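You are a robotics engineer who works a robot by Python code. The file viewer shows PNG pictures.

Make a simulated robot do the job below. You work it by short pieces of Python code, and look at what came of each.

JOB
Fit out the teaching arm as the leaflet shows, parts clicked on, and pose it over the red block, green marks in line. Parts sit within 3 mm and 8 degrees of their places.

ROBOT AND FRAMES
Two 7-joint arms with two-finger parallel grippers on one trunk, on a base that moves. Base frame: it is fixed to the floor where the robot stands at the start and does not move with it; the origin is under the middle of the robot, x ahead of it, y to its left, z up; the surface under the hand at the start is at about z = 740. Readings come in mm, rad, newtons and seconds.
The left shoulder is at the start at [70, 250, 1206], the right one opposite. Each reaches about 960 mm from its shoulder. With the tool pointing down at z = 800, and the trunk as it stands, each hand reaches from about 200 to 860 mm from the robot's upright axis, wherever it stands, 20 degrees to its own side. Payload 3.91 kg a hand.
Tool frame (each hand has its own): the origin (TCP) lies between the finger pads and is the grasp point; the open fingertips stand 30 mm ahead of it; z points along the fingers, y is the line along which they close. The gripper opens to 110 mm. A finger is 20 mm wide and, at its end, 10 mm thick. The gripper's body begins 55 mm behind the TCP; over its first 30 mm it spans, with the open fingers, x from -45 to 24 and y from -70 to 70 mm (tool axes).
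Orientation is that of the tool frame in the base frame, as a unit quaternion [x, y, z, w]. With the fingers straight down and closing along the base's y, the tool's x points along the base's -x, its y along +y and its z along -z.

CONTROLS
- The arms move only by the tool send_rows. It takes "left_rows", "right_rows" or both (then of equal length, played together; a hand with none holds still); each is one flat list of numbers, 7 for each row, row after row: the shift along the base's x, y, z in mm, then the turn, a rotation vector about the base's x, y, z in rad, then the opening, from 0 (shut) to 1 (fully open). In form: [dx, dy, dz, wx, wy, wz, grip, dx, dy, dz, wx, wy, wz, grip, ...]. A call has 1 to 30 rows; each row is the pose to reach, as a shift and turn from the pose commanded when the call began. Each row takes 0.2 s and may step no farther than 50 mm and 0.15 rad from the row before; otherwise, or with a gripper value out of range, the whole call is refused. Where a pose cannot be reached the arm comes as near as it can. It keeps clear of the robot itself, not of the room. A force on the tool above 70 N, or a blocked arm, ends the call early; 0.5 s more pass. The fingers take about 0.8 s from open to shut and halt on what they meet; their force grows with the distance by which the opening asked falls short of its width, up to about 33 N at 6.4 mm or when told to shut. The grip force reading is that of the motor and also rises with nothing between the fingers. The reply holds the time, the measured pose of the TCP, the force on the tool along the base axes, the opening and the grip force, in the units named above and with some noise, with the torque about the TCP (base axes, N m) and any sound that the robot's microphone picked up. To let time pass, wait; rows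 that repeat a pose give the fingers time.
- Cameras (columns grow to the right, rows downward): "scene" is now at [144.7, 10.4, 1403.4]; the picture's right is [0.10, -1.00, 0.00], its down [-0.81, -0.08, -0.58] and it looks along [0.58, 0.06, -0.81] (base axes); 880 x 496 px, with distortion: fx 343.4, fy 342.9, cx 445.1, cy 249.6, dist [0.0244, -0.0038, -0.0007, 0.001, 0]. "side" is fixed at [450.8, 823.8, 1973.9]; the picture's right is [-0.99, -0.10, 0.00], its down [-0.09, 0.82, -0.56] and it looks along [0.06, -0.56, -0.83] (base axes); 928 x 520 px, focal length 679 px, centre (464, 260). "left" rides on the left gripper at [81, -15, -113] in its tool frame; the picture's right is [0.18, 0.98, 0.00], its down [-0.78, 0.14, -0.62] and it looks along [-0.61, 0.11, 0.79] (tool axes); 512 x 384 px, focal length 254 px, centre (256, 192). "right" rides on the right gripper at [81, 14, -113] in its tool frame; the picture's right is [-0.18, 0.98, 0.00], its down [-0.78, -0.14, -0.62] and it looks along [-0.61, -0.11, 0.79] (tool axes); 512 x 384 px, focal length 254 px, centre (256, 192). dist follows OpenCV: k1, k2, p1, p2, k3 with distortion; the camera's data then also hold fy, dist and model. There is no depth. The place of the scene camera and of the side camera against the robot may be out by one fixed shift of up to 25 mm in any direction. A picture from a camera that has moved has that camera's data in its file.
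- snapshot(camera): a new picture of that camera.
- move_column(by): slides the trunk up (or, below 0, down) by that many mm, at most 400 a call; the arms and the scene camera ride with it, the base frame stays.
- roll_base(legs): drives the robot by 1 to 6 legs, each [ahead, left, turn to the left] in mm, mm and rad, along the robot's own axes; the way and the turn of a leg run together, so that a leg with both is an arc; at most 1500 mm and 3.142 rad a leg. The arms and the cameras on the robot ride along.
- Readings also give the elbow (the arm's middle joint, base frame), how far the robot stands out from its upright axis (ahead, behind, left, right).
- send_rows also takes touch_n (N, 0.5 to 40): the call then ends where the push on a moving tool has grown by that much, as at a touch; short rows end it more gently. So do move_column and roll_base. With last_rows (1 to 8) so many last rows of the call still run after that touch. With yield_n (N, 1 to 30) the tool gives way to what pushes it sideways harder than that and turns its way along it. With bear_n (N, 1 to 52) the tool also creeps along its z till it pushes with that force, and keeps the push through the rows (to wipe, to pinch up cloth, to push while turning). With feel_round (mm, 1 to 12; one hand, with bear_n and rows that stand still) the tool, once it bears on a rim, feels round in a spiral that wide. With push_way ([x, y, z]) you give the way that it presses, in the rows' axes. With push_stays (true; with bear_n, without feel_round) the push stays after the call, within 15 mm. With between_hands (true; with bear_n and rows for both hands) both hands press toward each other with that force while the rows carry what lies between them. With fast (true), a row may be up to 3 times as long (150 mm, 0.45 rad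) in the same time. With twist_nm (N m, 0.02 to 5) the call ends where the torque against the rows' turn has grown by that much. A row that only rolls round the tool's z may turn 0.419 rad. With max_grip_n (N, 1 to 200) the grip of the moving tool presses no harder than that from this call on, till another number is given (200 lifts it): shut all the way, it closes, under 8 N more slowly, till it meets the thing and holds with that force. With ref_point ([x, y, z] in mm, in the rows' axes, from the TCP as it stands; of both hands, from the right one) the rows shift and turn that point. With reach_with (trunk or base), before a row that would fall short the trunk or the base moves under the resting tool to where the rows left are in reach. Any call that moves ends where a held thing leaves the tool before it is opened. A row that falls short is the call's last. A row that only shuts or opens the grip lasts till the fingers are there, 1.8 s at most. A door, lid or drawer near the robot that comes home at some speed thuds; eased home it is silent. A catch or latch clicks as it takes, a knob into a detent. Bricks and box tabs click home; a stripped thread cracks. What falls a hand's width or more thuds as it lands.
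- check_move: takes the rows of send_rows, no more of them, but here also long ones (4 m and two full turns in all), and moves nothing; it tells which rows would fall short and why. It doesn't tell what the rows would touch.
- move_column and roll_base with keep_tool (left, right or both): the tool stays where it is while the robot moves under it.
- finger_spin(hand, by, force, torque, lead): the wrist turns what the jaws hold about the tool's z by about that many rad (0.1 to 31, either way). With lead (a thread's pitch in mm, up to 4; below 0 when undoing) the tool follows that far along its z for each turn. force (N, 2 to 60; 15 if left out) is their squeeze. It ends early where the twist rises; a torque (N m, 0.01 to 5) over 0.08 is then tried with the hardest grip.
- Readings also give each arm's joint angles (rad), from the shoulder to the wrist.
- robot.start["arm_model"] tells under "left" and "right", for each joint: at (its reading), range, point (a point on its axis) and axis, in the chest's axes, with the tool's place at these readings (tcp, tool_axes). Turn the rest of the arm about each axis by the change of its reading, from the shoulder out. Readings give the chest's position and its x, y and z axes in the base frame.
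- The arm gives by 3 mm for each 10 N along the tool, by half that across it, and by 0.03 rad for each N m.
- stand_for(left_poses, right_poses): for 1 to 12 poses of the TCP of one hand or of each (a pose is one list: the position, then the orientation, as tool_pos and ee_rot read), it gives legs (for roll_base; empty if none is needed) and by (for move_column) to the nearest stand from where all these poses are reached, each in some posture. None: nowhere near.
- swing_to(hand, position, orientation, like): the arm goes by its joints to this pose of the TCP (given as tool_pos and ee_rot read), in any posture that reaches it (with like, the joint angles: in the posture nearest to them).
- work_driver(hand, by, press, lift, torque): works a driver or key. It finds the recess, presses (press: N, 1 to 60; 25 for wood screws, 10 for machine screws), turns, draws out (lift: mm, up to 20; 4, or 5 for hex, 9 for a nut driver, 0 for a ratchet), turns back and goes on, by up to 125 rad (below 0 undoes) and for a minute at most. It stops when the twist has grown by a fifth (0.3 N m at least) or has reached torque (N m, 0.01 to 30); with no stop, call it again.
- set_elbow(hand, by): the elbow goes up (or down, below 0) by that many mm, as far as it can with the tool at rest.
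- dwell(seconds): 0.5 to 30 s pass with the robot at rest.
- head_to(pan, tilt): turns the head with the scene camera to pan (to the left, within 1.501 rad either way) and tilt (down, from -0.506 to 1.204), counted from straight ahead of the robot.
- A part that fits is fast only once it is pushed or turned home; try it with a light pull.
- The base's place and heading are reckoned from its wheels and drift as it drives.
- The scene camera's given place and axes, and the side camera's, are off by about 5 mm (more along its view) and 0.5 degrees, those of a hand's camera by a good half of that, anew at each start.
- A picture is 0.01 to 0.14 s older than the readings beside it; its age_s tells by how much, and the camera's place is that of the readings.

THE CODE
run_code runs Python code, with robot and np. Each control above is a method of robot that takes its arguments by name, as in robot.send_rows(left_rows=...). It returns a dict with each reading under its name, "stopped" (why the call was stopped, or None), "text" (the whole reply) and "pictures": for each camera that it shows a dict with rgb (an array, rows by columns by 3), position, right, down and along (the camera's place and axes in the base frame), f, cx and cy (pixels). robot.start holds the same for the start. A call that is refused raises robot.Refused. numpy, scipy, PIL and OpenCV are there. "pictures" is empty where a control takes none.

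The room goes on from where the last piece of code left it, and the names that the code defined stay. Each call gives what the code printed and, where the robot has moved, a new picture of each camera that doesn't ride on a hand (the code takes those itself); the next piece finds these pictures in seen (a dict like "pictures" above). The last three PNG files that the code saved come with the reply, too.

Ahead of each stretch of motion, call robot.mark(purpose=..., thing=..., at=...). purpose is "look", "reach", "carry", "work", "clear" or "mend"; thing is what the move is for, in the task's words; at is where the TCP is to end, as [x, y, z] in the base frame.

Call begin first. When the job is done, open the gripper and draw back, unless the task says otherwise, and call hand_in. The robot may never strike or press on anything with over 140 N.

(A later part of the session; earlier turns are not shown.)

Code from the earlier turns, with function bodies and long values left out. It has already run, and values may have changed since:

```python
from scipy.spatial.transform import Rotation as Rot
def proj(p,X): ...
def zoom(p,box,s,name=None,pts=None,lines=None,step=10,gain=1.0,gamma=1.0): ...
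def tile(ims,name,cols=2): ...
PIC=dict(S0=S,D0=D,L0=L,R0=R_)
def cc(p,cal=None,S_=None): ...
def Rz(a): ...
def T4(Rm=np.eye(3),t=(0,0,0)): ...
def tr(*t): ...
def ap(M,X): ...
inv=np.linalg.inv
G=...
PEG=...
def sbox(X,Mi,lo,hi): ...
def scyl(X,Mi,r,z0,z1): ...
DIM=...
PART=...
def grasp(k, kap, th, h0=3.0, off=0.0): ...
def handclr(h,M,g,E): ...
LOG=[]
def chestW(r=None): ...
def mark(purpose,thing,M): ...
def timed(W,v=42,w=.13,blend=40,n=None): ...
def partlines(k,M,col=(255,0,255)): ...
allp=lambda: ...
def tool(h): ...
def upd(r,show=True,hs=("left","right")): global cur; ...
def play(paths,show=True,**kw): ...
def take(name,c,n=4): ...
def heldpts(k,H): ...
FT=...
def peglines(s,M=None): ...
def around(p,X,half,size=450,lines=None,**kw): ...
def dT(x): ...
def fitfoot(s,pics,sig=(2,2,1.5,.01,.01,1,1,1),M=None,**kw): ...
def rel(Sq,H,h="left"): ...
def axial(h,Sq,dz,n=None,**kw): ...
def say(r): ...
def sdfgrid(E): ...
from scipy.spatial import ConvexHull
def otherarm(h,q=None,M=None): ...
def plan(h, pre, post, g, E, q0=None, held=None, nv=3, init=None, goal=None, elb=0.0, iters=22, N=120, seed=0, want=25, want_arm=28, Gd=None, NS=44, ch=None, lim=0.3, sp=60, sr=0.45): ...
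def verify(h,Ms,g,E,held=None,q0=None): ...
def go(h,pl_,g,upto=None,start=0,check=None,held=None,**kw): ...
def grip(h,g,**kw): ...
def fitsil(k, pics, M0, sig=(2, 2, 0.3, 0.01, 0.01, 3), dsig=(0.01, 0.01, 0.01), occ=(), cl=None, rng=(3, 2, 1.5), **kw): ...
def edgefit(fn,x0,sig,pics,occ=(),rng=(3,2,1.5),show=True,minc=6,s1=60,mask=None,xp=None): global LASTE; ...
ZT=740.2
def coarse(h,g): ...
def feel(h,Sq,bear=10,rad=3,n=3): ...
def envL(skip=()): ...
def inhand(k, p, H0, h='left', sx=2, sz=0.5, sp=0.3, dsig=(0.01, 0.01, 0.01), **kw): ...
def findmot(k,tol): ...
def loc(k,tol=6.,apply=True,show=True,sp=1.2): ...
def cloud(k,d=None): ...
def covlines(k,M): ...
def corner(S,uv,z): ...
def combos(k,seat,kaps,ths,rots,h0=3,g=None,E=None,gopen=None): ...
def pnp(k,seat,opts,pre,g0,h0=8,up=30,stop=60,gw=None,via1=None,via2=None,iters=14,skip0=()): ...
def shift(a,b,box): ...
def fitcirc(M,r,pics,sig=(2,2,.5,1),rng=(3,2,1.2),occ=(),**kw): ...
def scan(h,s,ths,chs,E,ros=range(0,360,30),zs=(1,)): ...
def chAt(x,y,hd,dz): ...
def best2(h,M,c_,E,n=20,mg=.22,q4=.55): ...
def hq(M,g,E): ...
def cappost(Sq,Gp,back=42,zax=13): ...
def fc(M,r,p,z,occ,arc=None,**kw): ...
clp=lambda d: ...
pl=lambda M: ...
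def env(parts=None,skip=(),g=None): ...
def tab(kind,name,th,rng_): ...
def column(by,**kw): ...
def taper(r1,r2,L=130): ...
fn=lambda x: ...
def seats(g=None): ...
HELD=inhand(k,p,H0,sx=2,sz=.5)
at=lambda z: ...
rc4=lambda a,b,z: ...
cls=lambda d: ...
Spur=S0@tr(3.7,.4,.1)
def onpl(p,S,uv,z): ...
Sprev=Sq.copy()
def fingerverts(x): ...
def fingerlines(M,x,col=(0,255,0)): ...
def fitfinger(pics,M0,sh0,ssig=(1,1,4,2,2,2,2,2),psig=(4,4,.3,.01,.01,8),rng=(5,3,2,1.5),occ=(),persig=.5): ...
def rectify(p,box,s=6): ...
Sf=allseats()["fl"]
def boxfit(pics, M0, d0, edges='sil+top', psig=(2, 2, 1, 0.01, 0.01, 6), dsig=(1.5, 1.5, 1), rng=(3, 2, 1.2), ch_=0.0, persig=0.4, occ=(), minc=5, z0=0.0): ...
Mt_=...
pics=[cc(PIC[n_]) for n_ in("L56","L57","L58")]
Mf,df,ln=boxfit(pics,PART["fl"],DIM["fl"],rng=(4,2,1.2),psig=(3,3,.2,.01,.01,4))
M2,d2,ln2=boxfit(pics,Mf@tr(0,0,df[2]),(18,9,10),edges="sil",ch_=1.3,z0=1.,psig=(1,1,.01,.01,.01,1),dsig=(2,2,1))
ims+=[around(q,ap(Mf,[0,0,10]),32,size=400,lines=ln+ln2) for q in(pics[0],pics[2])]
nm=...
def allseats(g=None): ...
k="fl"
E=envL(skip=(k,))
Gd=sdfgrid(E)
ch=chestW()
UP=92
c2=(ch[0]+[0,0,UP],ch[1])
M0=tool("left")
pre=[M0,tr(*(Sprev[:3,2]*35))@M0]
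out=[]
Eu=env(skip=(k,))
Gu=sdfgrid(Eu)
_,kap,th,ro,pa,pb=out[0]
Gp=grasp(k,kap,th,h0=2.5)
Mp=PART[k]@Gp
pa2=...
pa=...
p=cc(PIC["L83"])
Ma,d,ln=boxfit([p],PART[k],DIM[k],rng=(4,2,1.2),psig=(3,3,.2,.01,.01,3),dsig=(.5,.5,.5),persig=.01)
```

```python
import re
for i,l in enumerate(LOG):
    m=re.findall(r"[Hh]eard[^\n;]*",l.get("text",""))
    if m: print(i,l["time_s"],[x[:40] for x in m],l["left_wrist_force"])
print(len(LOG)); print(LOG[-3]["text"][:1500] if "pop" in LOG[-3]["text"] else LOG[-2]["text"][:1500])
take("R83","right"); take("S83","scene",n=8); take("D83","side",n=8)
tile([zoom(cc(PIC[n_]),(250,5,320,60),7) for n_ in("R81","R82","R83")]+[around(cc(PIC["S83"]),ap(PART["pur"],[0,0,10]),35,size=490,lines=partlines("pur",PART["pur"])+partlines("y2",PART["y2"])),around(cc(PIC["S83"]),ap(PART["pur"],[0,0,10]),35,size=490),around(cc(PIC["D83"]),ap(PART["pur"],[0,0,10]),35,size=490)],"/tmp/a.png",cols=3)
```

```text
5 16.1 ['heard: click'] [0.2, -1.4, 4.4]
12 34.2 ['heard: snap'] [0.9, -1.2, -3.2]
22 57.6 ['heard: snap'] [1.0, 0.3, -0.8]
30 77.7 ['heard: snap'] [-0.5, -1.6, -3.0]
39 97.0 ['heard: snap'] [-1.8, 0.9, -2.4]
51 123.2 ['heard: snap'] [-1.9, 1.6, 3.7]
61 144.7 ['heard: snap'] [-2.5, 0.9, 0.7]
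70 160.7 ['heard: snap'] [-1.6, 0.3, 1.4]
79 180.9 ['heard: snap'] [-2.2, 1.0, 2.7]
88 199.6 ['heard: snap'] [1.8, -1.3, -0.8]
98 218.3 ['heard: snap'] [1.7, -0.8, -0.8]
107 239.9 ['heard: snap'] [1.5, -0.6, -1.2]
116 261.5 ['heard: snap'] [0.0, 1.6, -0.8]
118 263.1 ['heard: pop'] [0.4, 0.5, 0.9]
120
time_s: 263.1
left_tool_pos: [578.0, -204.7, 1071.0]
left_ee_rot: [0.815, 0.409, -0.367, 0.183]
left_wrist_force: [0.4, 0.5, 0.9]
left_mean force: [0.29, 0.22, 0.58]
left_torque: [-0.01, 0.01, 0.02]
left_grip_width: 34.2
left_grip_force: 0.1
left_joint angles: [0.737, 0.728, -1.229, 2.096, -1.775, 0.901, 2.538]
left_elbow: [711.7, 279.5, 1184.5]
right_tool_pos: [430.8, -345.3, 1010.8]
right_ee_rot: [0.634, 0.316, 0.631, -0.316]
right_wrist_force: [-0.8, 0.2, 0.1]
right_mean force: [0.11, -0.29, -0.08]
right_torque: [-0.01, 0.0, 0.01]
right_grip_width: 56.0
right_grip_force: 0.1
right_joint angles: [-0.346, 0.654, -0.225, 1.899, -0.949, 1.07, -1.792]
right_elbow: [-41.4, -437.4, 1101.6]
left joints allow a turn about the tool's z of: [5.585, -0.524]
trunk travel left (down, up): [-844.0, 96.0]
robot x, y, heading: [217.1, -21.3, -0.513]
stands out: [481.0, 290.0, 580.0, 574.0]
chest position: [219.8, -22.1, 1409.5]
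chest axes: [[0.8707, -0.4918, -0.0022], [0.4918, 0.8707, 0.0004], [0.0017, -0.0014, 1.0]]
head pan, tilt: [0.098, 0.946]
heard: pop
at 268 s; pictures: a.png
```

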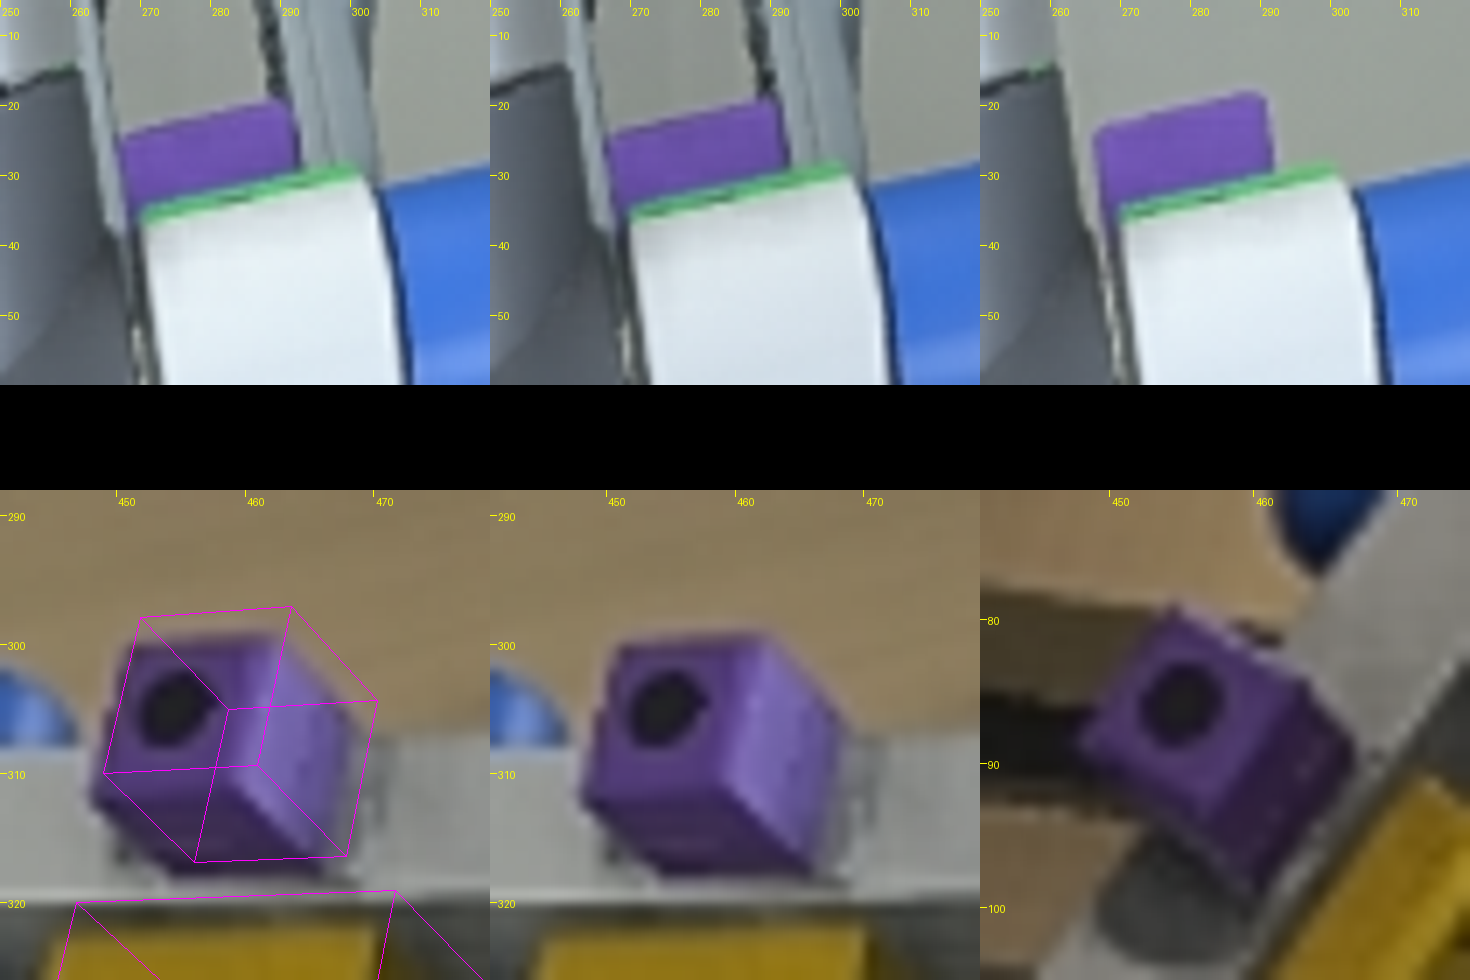

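```python
k="pur"; Hpur=HELD.copy(); Mgr=pre[0].copy(); E=envL(); Gd=sdfgrid(E); n=len(pa["Ms"])-pa["npost"]
pm=plan("left",[tool("left")],[tr(*(Sprev[:3,2]*33))@Mgr,Mgr],40,envL(skip=("pur",)),iters=30,want=30,want_arm=45,seed=1,init=dict(via=[(450,-30,890),(490,-40,1000),(560,-100,1110)]))
verify("left",pm["Ms"][:len(pm["Ms"])-pm["npost"]],40,E)
assert pm["info"]["short"]<8 and pm["info"]["lim"]>.2
mark("mend","purple cube",Mgr)
r=go("left",pm,(50,36),v=40)
take("L84","left"); p=cc(PIC["L84"])
M1=Sprev@tr(0,0,3.5)
Ma,d=fitsil(k,[p],M1,sig=(2,2,.5,.01,.01,1),rng=(4,2,1.5)); print((inv(Sprev)@Ma)[:3,3])
tile([zoom(p,(0,0,512,384),1.3,step=50,lines=allp(),gain=1.2),around(p,ap(Ma,[0,0,13]),30,size=500,lines=partlines(k,Ma),gain=1.5)],"/tmp/a.png")
```

```text
{'c': 5.8, 'hand': 24, 'short': 0, 'arm': 82, 'armend': 88, 'self': 148, 'lim': 0.3, 'j': 4, 'err': 1.6, 'Lq': 3.3, 'Lt': 444, 'La': 2.4, 'minq6': 1.01} elbow by 0 q [0.63, 0.69, -1.08, 2.08, 1.35, -1.01, -0.64]
verify n 45 fing (16.6, 'pur', 44) body (24.0, 'leaf', 16) held None arm 80 9 miss 0.2 q [0.66, 0.73, -1.04, 2.13, 1.4, -1.04, -0.63]
t 273.0 stop None {} pos [ 591.  -188.4 1100.8] err [0.665, 0.003] F [0.6, -0.6, 0.7] w 36.0 
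  q [0.65, 0.74, -1.05, 2.14, 1.4, -1.04, -0.62] pred [0.66, 0.73, -1.05, 2.13, 1.4, -1.04, -0.63]
edge [1.91, -0.82, -0.48, -0.0, 0.0, 0.48, -0.0, -0.0, -0.0] +- [0.34, 0.11, 0.4, 0.01, 0.01, 0.49, 0.01, 0.01, 0.01] n [131] med 0.19
[ 1.9 -0.8  3. ]
at 273 s; pictures: scene, side, a.png
```

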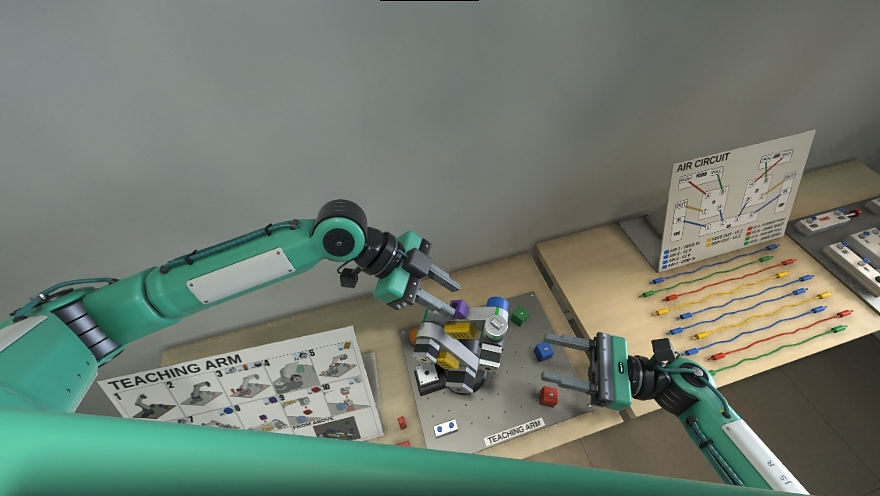

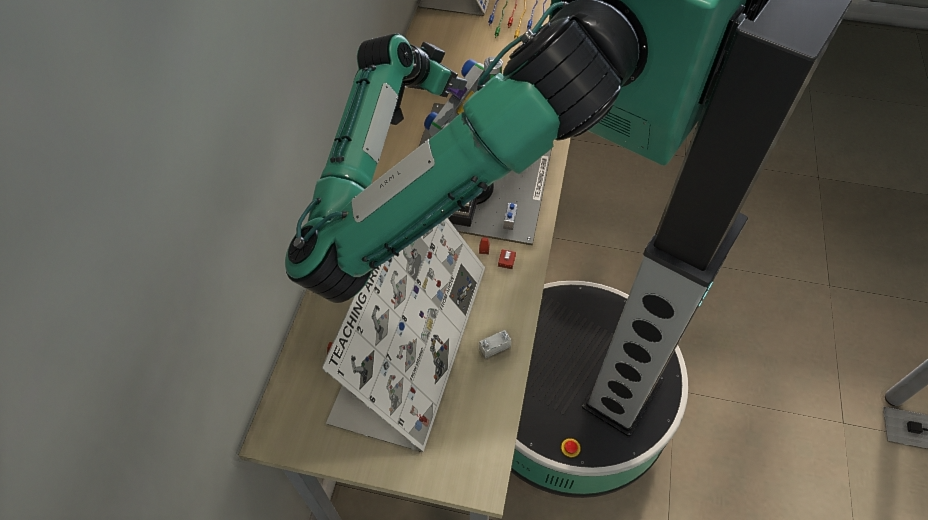

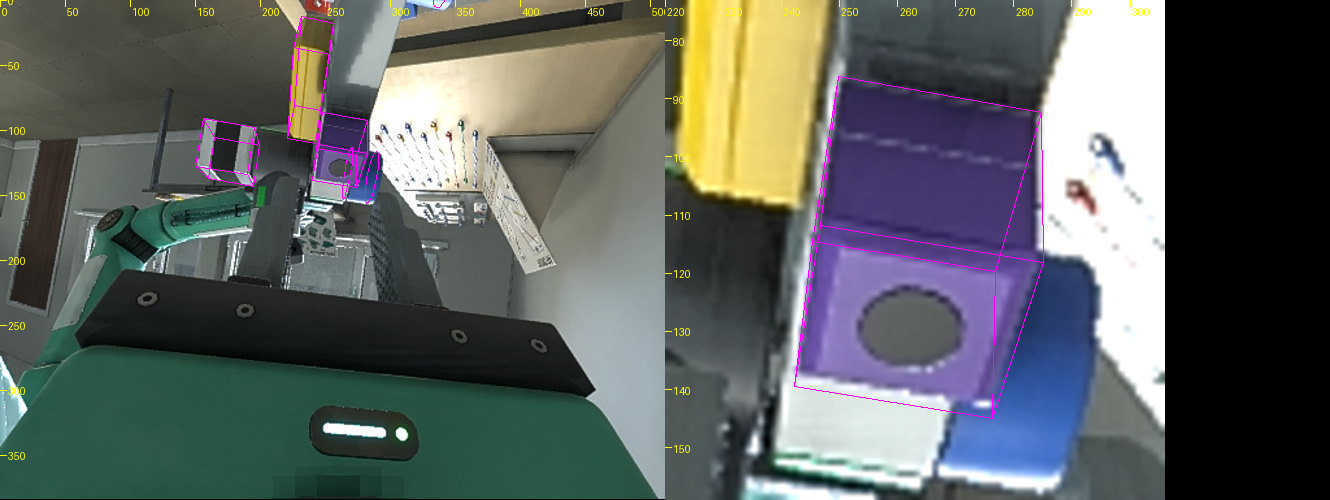

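```python
Ma[:3,:3]=Sprev[:3,:3]; Mp=Ma@inv(Hpur)
mark("mend","purple cube",Mp)
r=play({"left":(timed([tool("left"),Mp],v=14,n=4),36)},show=False); say(r); print(tool("left")[:3,3]-Mp[:3,3],r["left_wrist_force"])
r=grip("left",0)
take("L85","left"); p=cc(PIC["L85"])
HELD=inhand(k,p,Hpur,sx=2,sz=1); Mon=tool("left")@HELD
Sq=Mon@tr(0,0,-3); Sq[:3,:3]=Sprev[:3,:3]; at=lambda z:Sq@tr(0,0,z)@inv(HELD)
mark("mend","purple cube",at(15))
r=play({"left":([at(z) for z in(6,11,14.5)],None)},show=False); say(r); rel(Sq,HELD)
take("L86","left"); p=cc(PIC["L86"]); H2=inhand(k,p,HELD,sx=1,sz=.5)
occ=[lambda Y,Mi=inv(tool("left")@HELD):sbox(Y,Mi,(-13,-13,-1),(13,13,27))]
Mc,x=fitfoot("pur",[p],M=Sq,sig=(1.5,1,.01,.01,.01,.3,.1,.1),rng=(3,2,1.2),minc=4,occ=occ)
tile([around(p,ap(Sq,[0,0,5]),24,size=600,lines=peglines("pur",Sq)+partlines(k,tool("left")@HELD,(0,255,0)),gain=1.5),around(cc(PIC["L80"]),ap(Spur,[0,0,5]),24,size=600,gain=1.5)],"/tmp/a.png")
```

```text
t 274.1 heard None stop 
[0.1 0.4 0.5] [0.1, -0.5, 0.7]
grip left 23.1 33.3 F [-0.4, 1.1, 0.2] T [-0.04, 0.02, -0.01] None None
edge [-0.66, -0.04, -0.42, 0.01, 0.01, 0.01, -0.0, -0.0, -0.0] +- [0.48, 0.15, 0.44, 0.1, 0.3, 0.15, 0.01, 0.01, 0.01] n [86] med 0.19
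held [ 7.5  0.3 36.2] was [ 8.   0.3 35.6] dim [24. 24. 26.]
t 275.6 heard None stop 
  in seat [ 0.1  0.1 14.4] [ 0. -0. -0.] F [0.4 0.1 0.1] T [-0.02, -0.04, 0.01]
edge [0.02, -0.03, -0.05, 0.0, 0.01, 0.0, -0.0, -0.0, -0.0] +- [0.39, 0.13, 0.36, 0.1, 0.3, 0.15, 0.01, 0.01, 0.01] n [81] med 0.27
held [ 7.5  0.3 36.2] was [ 7.5  0.3 36.2] dim [24. 24. 26.]
edge [-1.02, 0.04, 0.0, -0.0, -0.0, -0.01, -0.0, 0.01] +- [0.28, 0.28, 0.01, 0.01, 0.01, 0.3, 0.1, 0.1] n [20] med 0.28
at 276 s; pictures: scene, side, a.png
```

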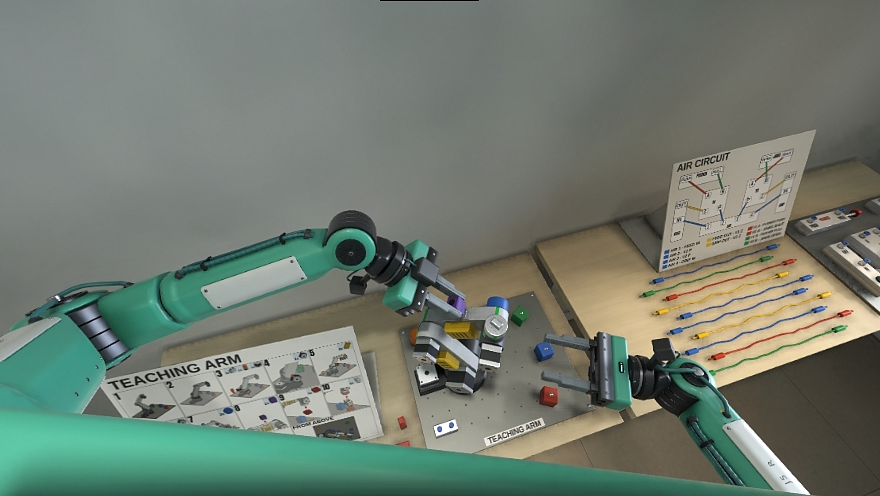

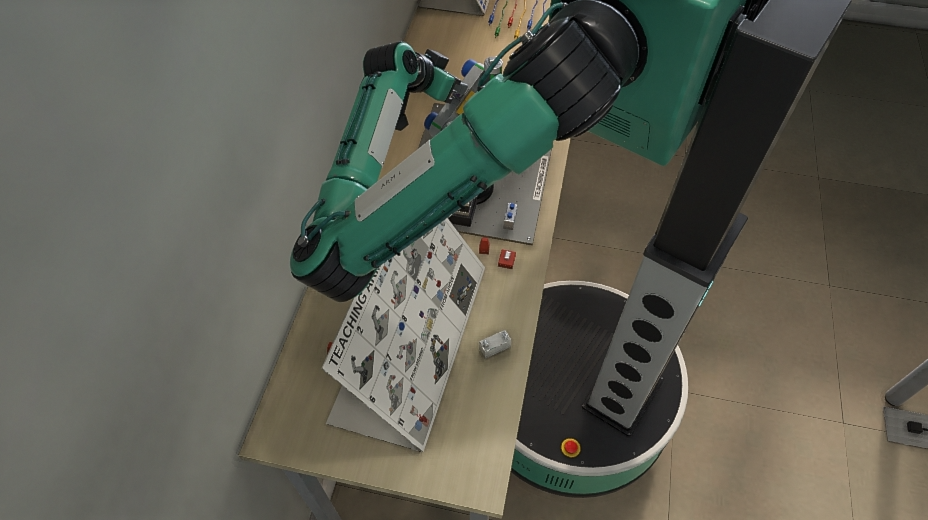

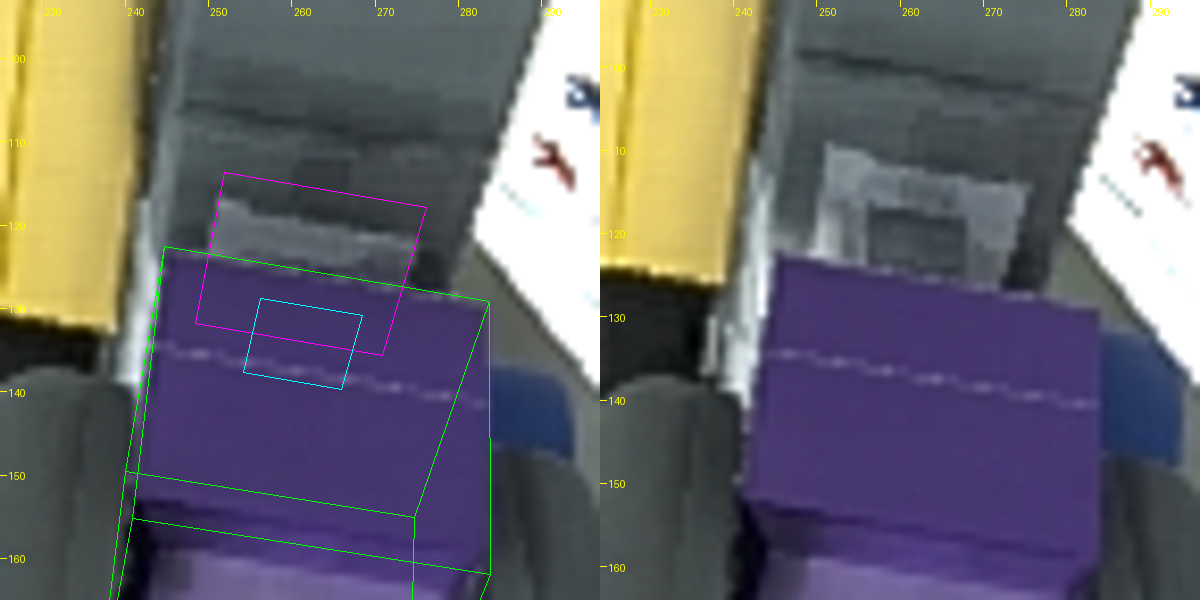

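```python
tile([zoom(cc(PIC[n_]),(205,85,295,165),5.5,gain=2) for n_ in("L81","L85","L86")],"/tmp/a.png",cols=3)
print(shift("L81","L85",(212,30,245,130)),shift("L81","L86",(212,30,245,130)),shift("L81","L80",(212,30,245,125)))
take("R86","right"); take("R86b","right")
tile([zoom(cc(PIC[n_]),(250,0,320,55),7) for n_ in("R80","R81","R86")],"/tmp/b.png",cols=3)
```

```text
[-0.1 -0.1] [ 2.  -7.3] [  2.7 -12.7]
at 276 s; pictures: a.png, b.png
```

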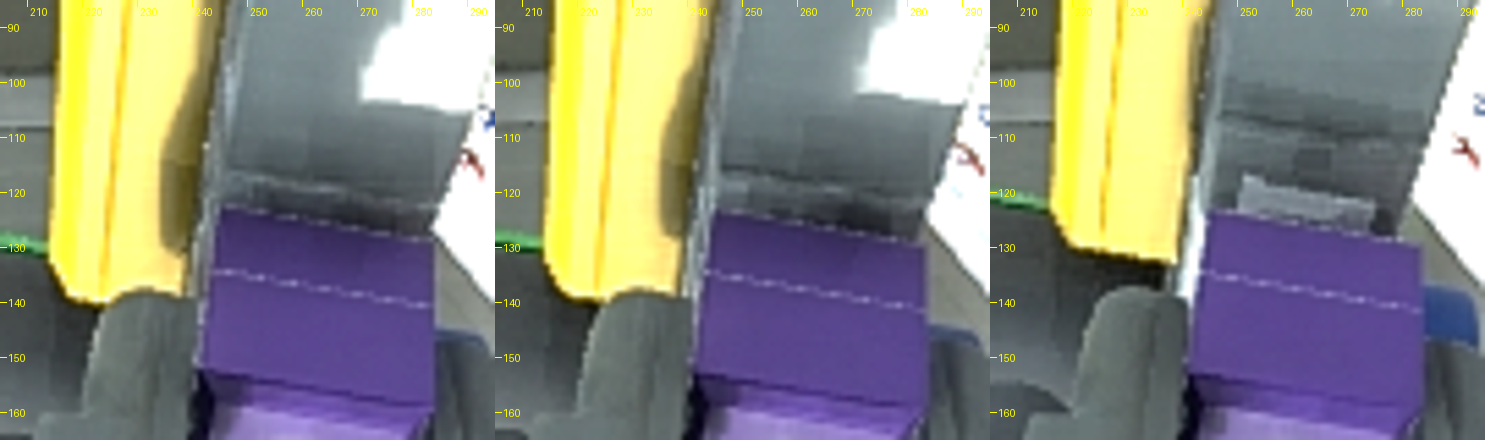

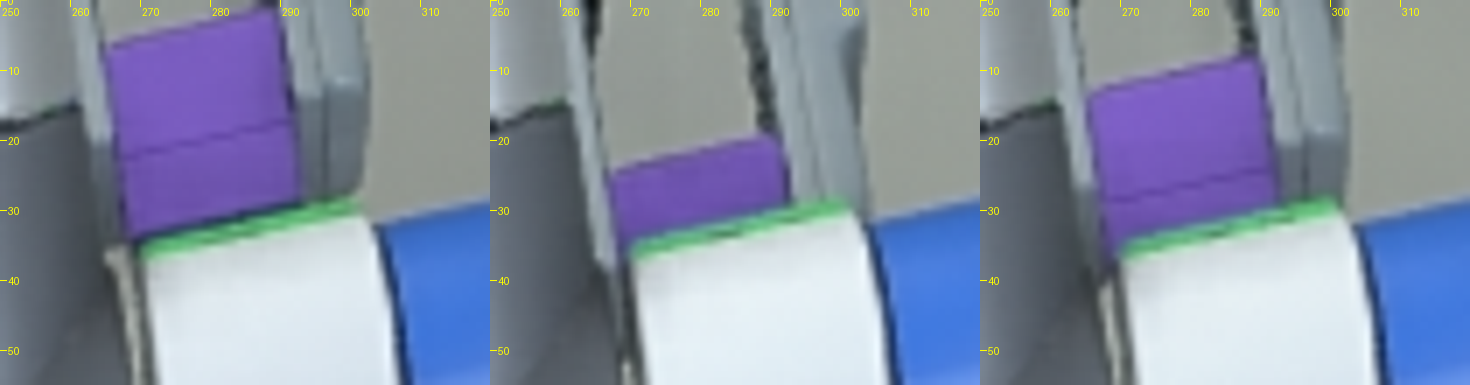

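```python
mark("mend","purple cube",at(5))
r=feel("left",Sq,6,2.5,n=2); say(r); take("L87","left"); take("R87","right"); rel(Sq,HELD)
print("vs first latching",shift("L81","L87",(212,30,245,130)),"arm in right cam",shift("R80","R87",(205,30,305,100)))
tile([zoom(cc(PIC[n_]),(250,0,320,55),7) for n_ in("R81","R87")],"/tmp/b.png",cols=2)
```

```text
{'left_mean force': [-0.1, 0.61, 2.55], 'right_mean force': [-0.11, -0.03, -0.2], 'the left tool went since the first touch': [-0.3, -0.4, -0.4], 'heard': 'snap', 'stopped in row 2 (left hand)': 'it sank and bears again, or is held from two sides; the commanded pose is now the measured one'} 278.6 stopped in row 2 (left hand): it sank and bears again, or is held from two sides; the commanded pose is now the measured one
t 278.6 heard snap stop stopped in row 2 (left hand): it sank and bears again, or is
  in seat [-0.5  0.1  2.6] [-0.   0.  -0.1] F [2.  0.6 1.1] T [0.02, -0.02, -0.0]
vs first latching [0.1 0.7] arm in right cam [-0.2 -0.2]
at 279 s; pictures: scene, side, b.png
```

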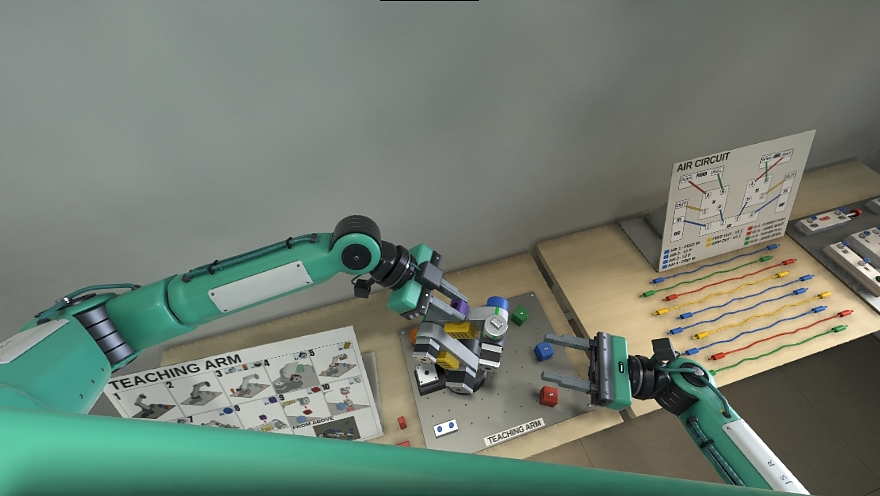

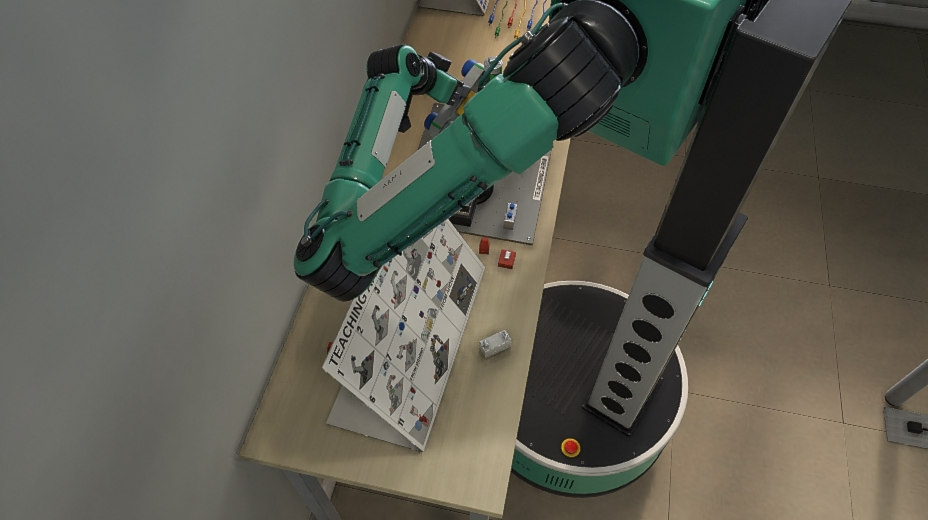

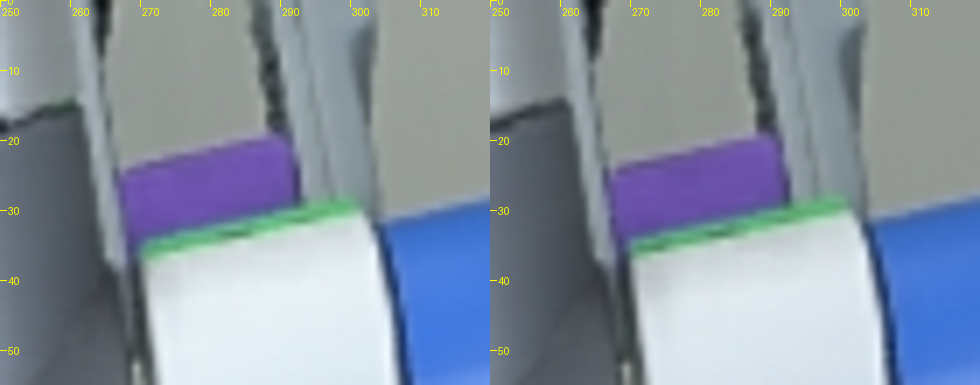

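```python
mark("work","purple cube",tool("left")); r=axial("left",Sq,1.3,n=2); say(r); rel(Sq,HELD); take("R88","right"); take("L88","left")
print(shift("L87","L88",(212,30,245,130)))
```

```text
t 279.1 heard None stop 
  in seat [-0.5  0.1  3.3] [ 0.  -0.  -0.1] F [ 3.   0.8 -2.2] T [0.02, -0.04, -0.03]
[-0. -0.]
at 279 s; pictures: scene, side
```

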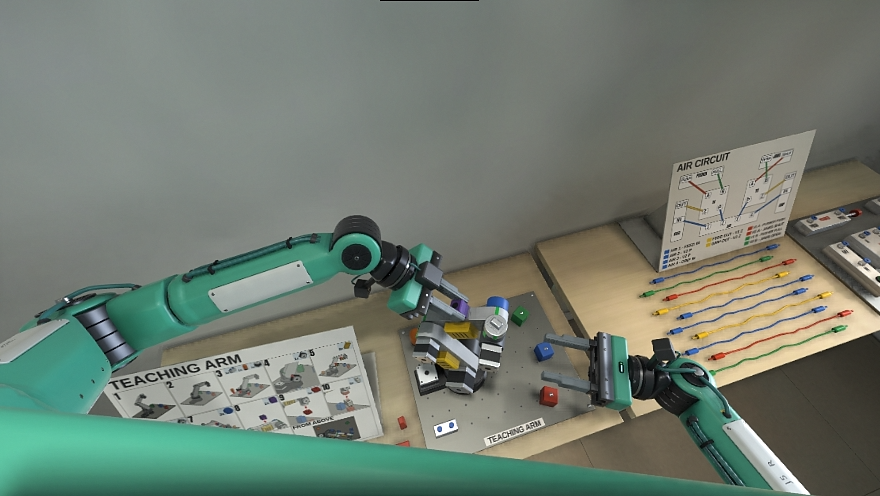

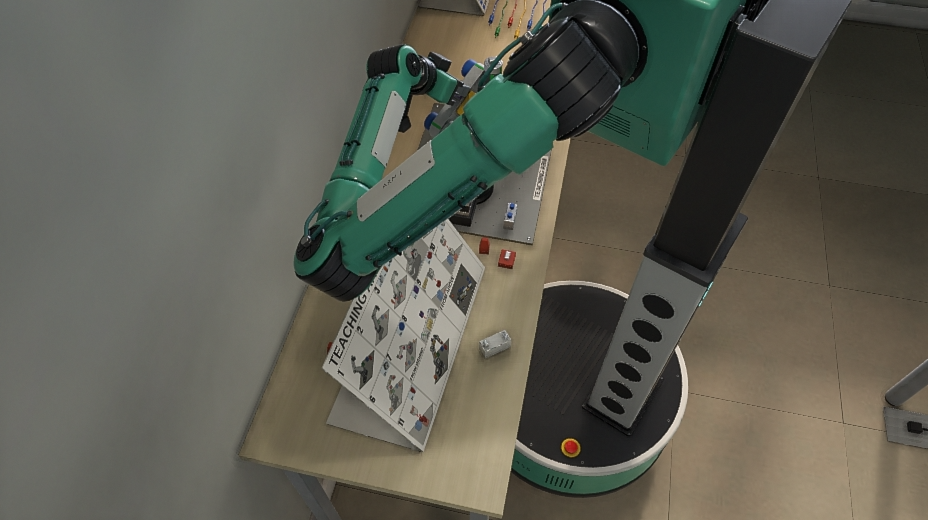

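```python
_upd0=upd
def upd(r,show=True,hs=("left","right")):
    if r.get("heard"): print("   >>> HEARD",r["heard"],"at",r["time_s"])
    return _upd0(r,show,hs)
Sprev=Sq.copy(); M0=tool("left"); pre=[M0,tr(*(Sprev[:3,2]*35))@M0]
mark("clear","purple cube",pre[1]); grip("left",34); take("R89","right")
tile([zoom(cc(PIC[n_]),(250,0,320,55),7) for n_ in("R87","R89")],"/tmp/b.png",cols=2)
k="fl"; kap,th=90,14; PART[k]=PART[k]@tr(-.4,0,0); DIM[k]=(37.4,31.5,14.0); Gp=grasp(k,kap,th,h0=2.5); Mp=PART[k]@Gp; E=envL(skip=(k,)); Gd=sdfgrid(E)
pa=plan("left",pre,[tr(0,0,30)@Mp,Mp],50,E,Gd=Gd,iters=30,want=30,want_arm=45,seed=3,init=dict(via=[(560,-100,1100),(490,-40,980),(450,-30,870)]))
verify("left",pa["Ms"][3:-3],50,envL(),q0=pa["Q"][2])
```

```text
grip left 34.2 0.0 F [-0.3, 0.0, -0.3] T [0.01, 0.0, 0.0] None None
{'c': 5.9, 'hand': 21, 'short': 0, 'arm': 76, 'armend': 135, 'self': 151, 'lim': 0.3, 'j': 4, 'err': 0.6, 'Lq': 3.4, 'Lt': 460, 'La': 2.4, 'minq6': 1.01} elbow by 0 q [-0.04, 0.52, -1.29, 1.88, -0.14, -1.4, 1.72]
verify n 43 fing (20.5, 'pur', 0) body (21.4, 'leaf', 15) held None arm 76 25 miss 0.2 q [-0.04, 0.54, -1.29, 1.99, -0.13, -1.49, 1.7]
at 281 s; pictures: scene, side, b.png
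```

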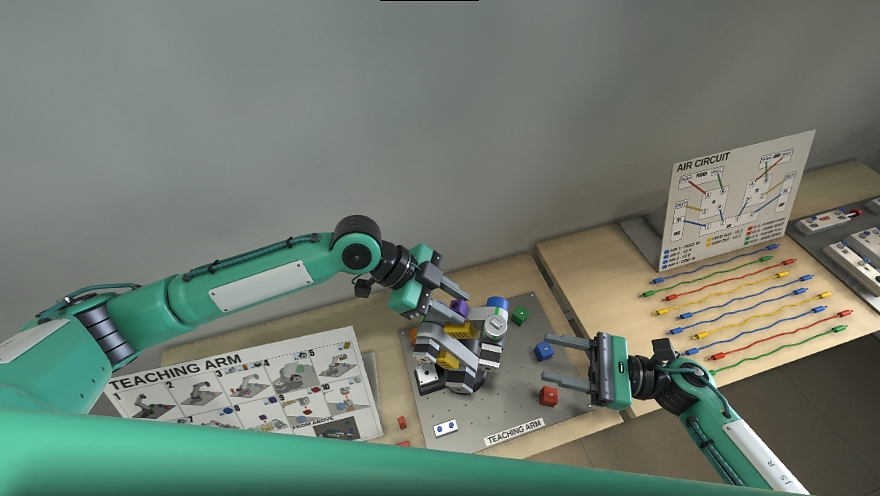

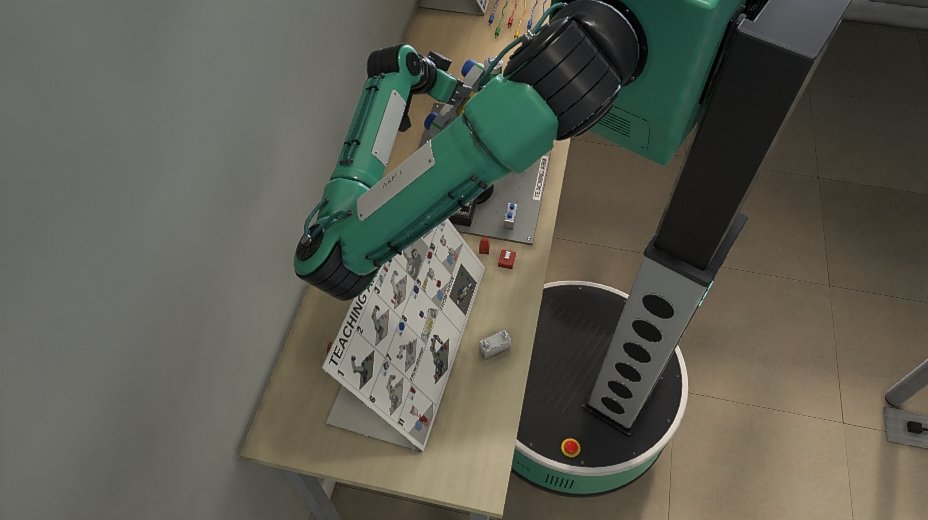

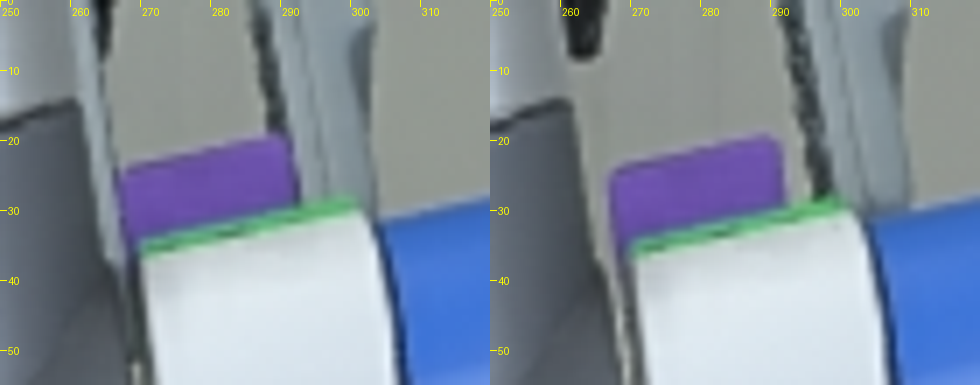

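```python
s_=robot.snapshot(camera="right"); print([k_ for k_ in s_ if k_ not in("pictures",)][:12], s_["text"][:300])
print("wrist cap, latched -> now",shift("R75","R89",(322,40,342,78)),"link",shift("R75","R89",(268,40,290,100)))
print("elbow cap",shift("R66","R89",(303,90,316,112)),"link",shift("R66","R89",(268,85,295,120)))
tile([zoom(cc(PIC[n_]),(200,10,350,240),3.3) for n_ in("R66","R75","R89")],"/tmp/a.png",cols=3)
ims=[]
for nm,kk in(("R89","sm1"),("R89","sm2"),("R89","bm1"),("R89","y1"),("L84","sm2"),("L87","y2"),("L73","cap3"),("S83","sm1")):
    ims.append(around(cc(PIC[nm]),ap(PART[kk],[0,0,8]),32,size=400,gain=1.4))
tile(ims,"/tmp/b.png",cols=4)
```

```text
['stopped', 'text', 'taken'] taken
wrist cap, latched -> now [ 0.9 -1.6] link [-0.2  0.8]
elbow cap [0.1 0.1] link [ 0.1 -0. ]
at 281 s; pictures: a.png, b.png
```

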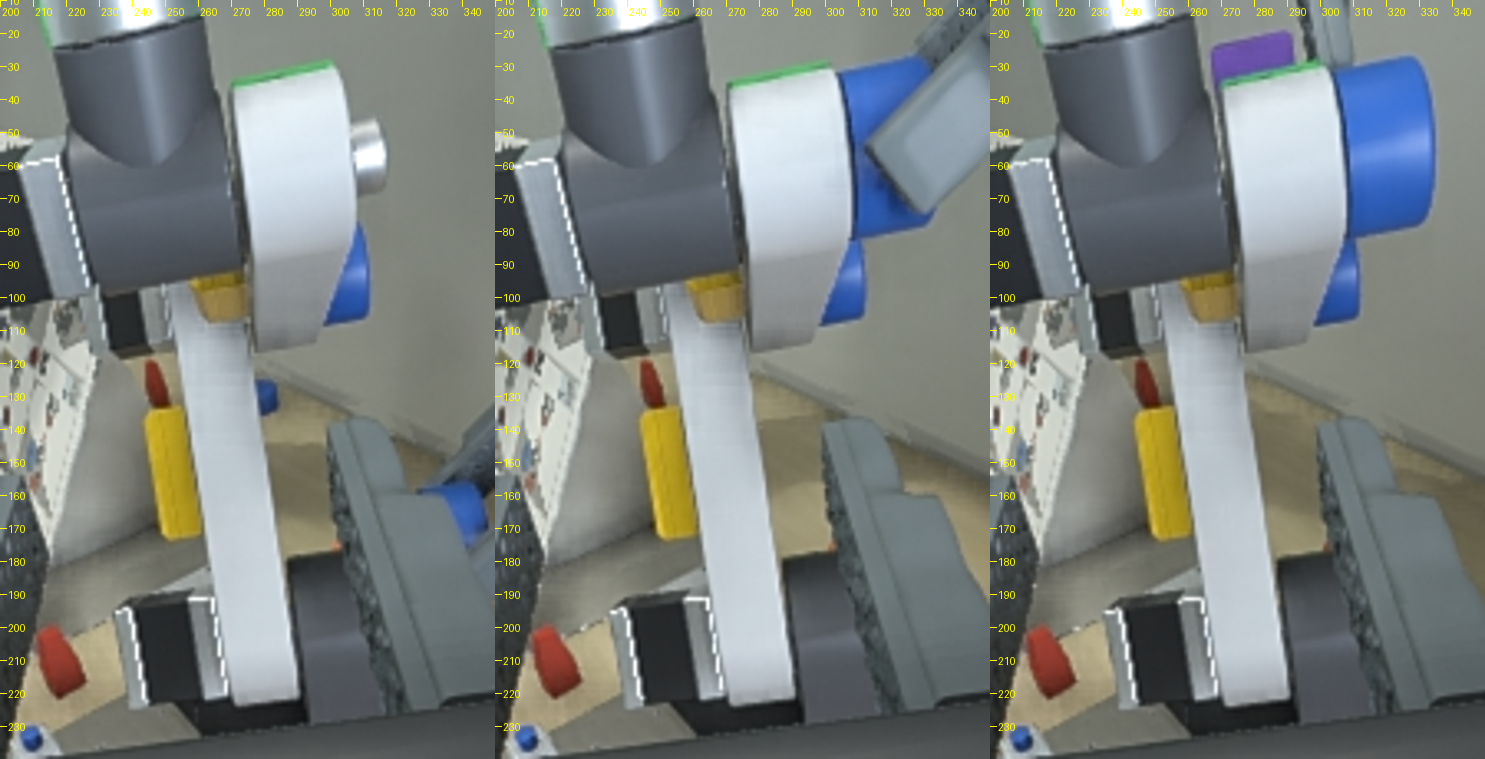

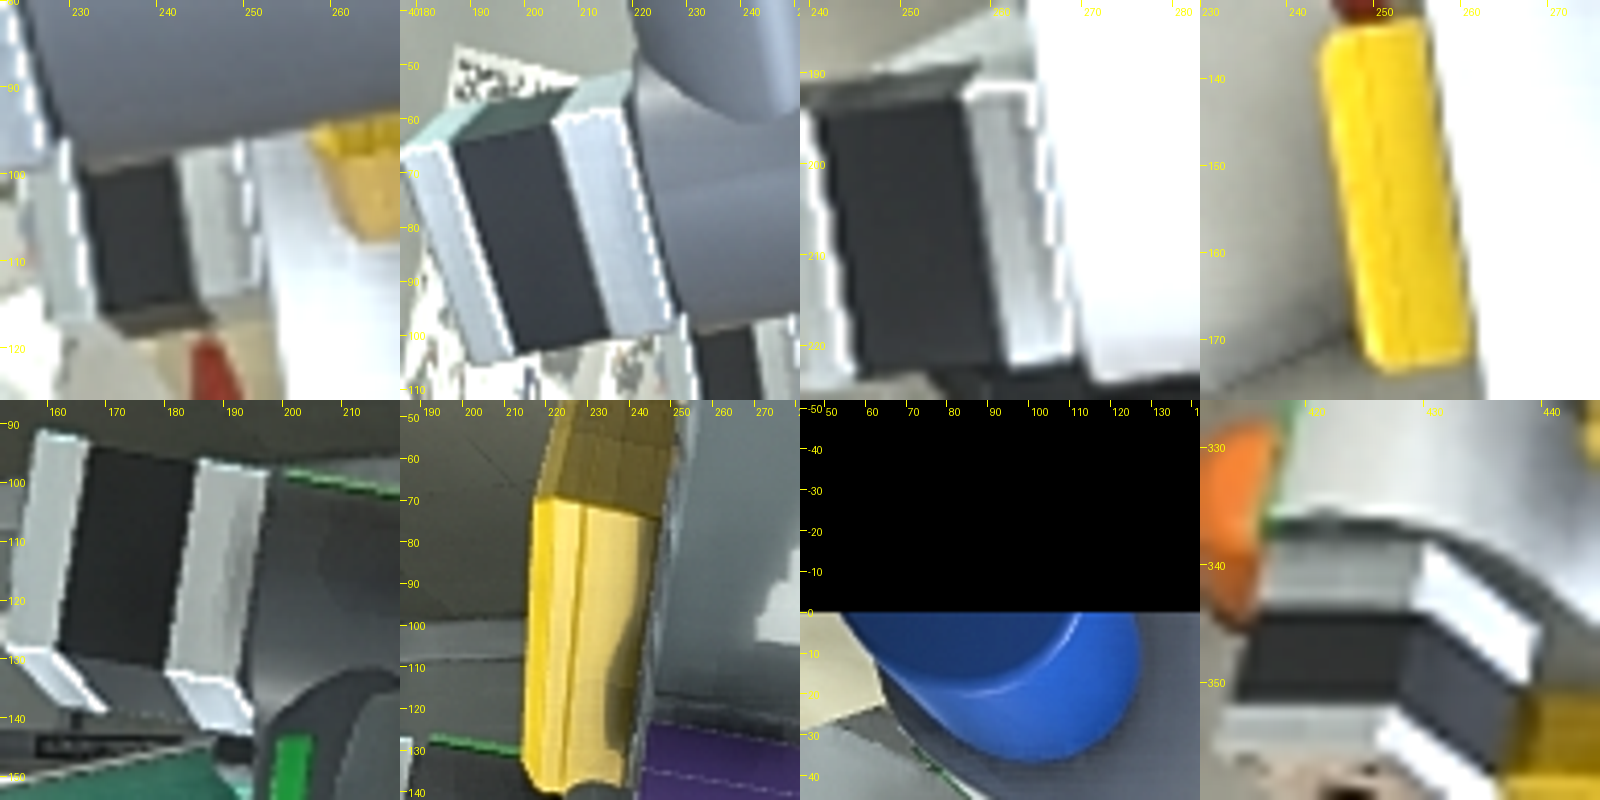

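```python
mark("reach","red flange",Mp)
r=go("left",pa,(34,50),v=40)
take("L90","left"); p=cc(PIC["L90"])
Ma,d,ln=boxfit([p],PART[k],DIM[k],rng=(4,2,1.2),psig=(3,3,.2,.01,.01,1),dsig=(.2,.2,.2),persig=.01); print(Ma[:3,3],PART[k][:3,3])
assert np.linalg.norm(Ma[:3,3]-PART[k][:3,3])<4
PART[k]=Ma; Mp=Ma@Gp
r=play({"left":(timed([tool("left"),Mp],v=15,n=4),50)},show=False); say(r); print(tool("left")[:3,3]-Mp[:3,3],r["left_wrist_force"])
r=grip("left",0)
take("L91","left"); p=cc(PIC["L91"]); Mt=tool("left"); H0=inv(Mt)@Ma; H0[1,3]=.15
Mb,d,ln=boxfit([p],Mt@H0,DIM[k],rng=(3,2,1.2),psig=(.4,2,.6,.2,.1,.15),dsig=(.2,.2,.2),persig=.01); HELD=inv(Mt)@Mb; print(HELD[:3,3],H0[:3,3],inv(Gp)[:3,3],np.degrees(Rot.from_matrix((Gp@HELD)[:3,:3]).as_rotvec()))
around(p,ap(Mb,[0,0,10]),30,size=600,lines=ln,gain=1.3,name="/tmp/a.png")
```

```text
t 285.4 stop None {} pos [439.6 -27.5 805.3] err [1.112, 0.006] F [0.2, 0.6, -0.2] w 50.1 
  q [-0.05, 0.53, -1.29, 1.97, -0.15, -1.48, 1.71] pred [-0.04, 0.54, -1.29, 1.97, -0.14, -1.47, 1.71]
boxfit [-0.7 -0.9 -0.   0.  -0.   0.2] dim [37.4 31.4 14. ] n [238]
[446.  -29.4 740.2] [445.2 -28.5 740.2]
t 286.5 heard None stop 
[ 0.4  0.2 -0.1] [0.3, 0.1, -0.8]
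grip left 37.2 32.8 F [0.3, -0.3, 1.3] T [-0.04, 0.0, -0.01] None None
boxfit [ 0.  -0.4  0.5  0.  -0.  -0. ] dim [37.5 31.6 14.1] n [183]
[ 3.2  0.2 33.6] [ 3.6  0.1 34. ] [ 3.1  0.  34.3] [ 0.  -0.1  0. ]
at 288 s; pictures: scene, side, a.png
```

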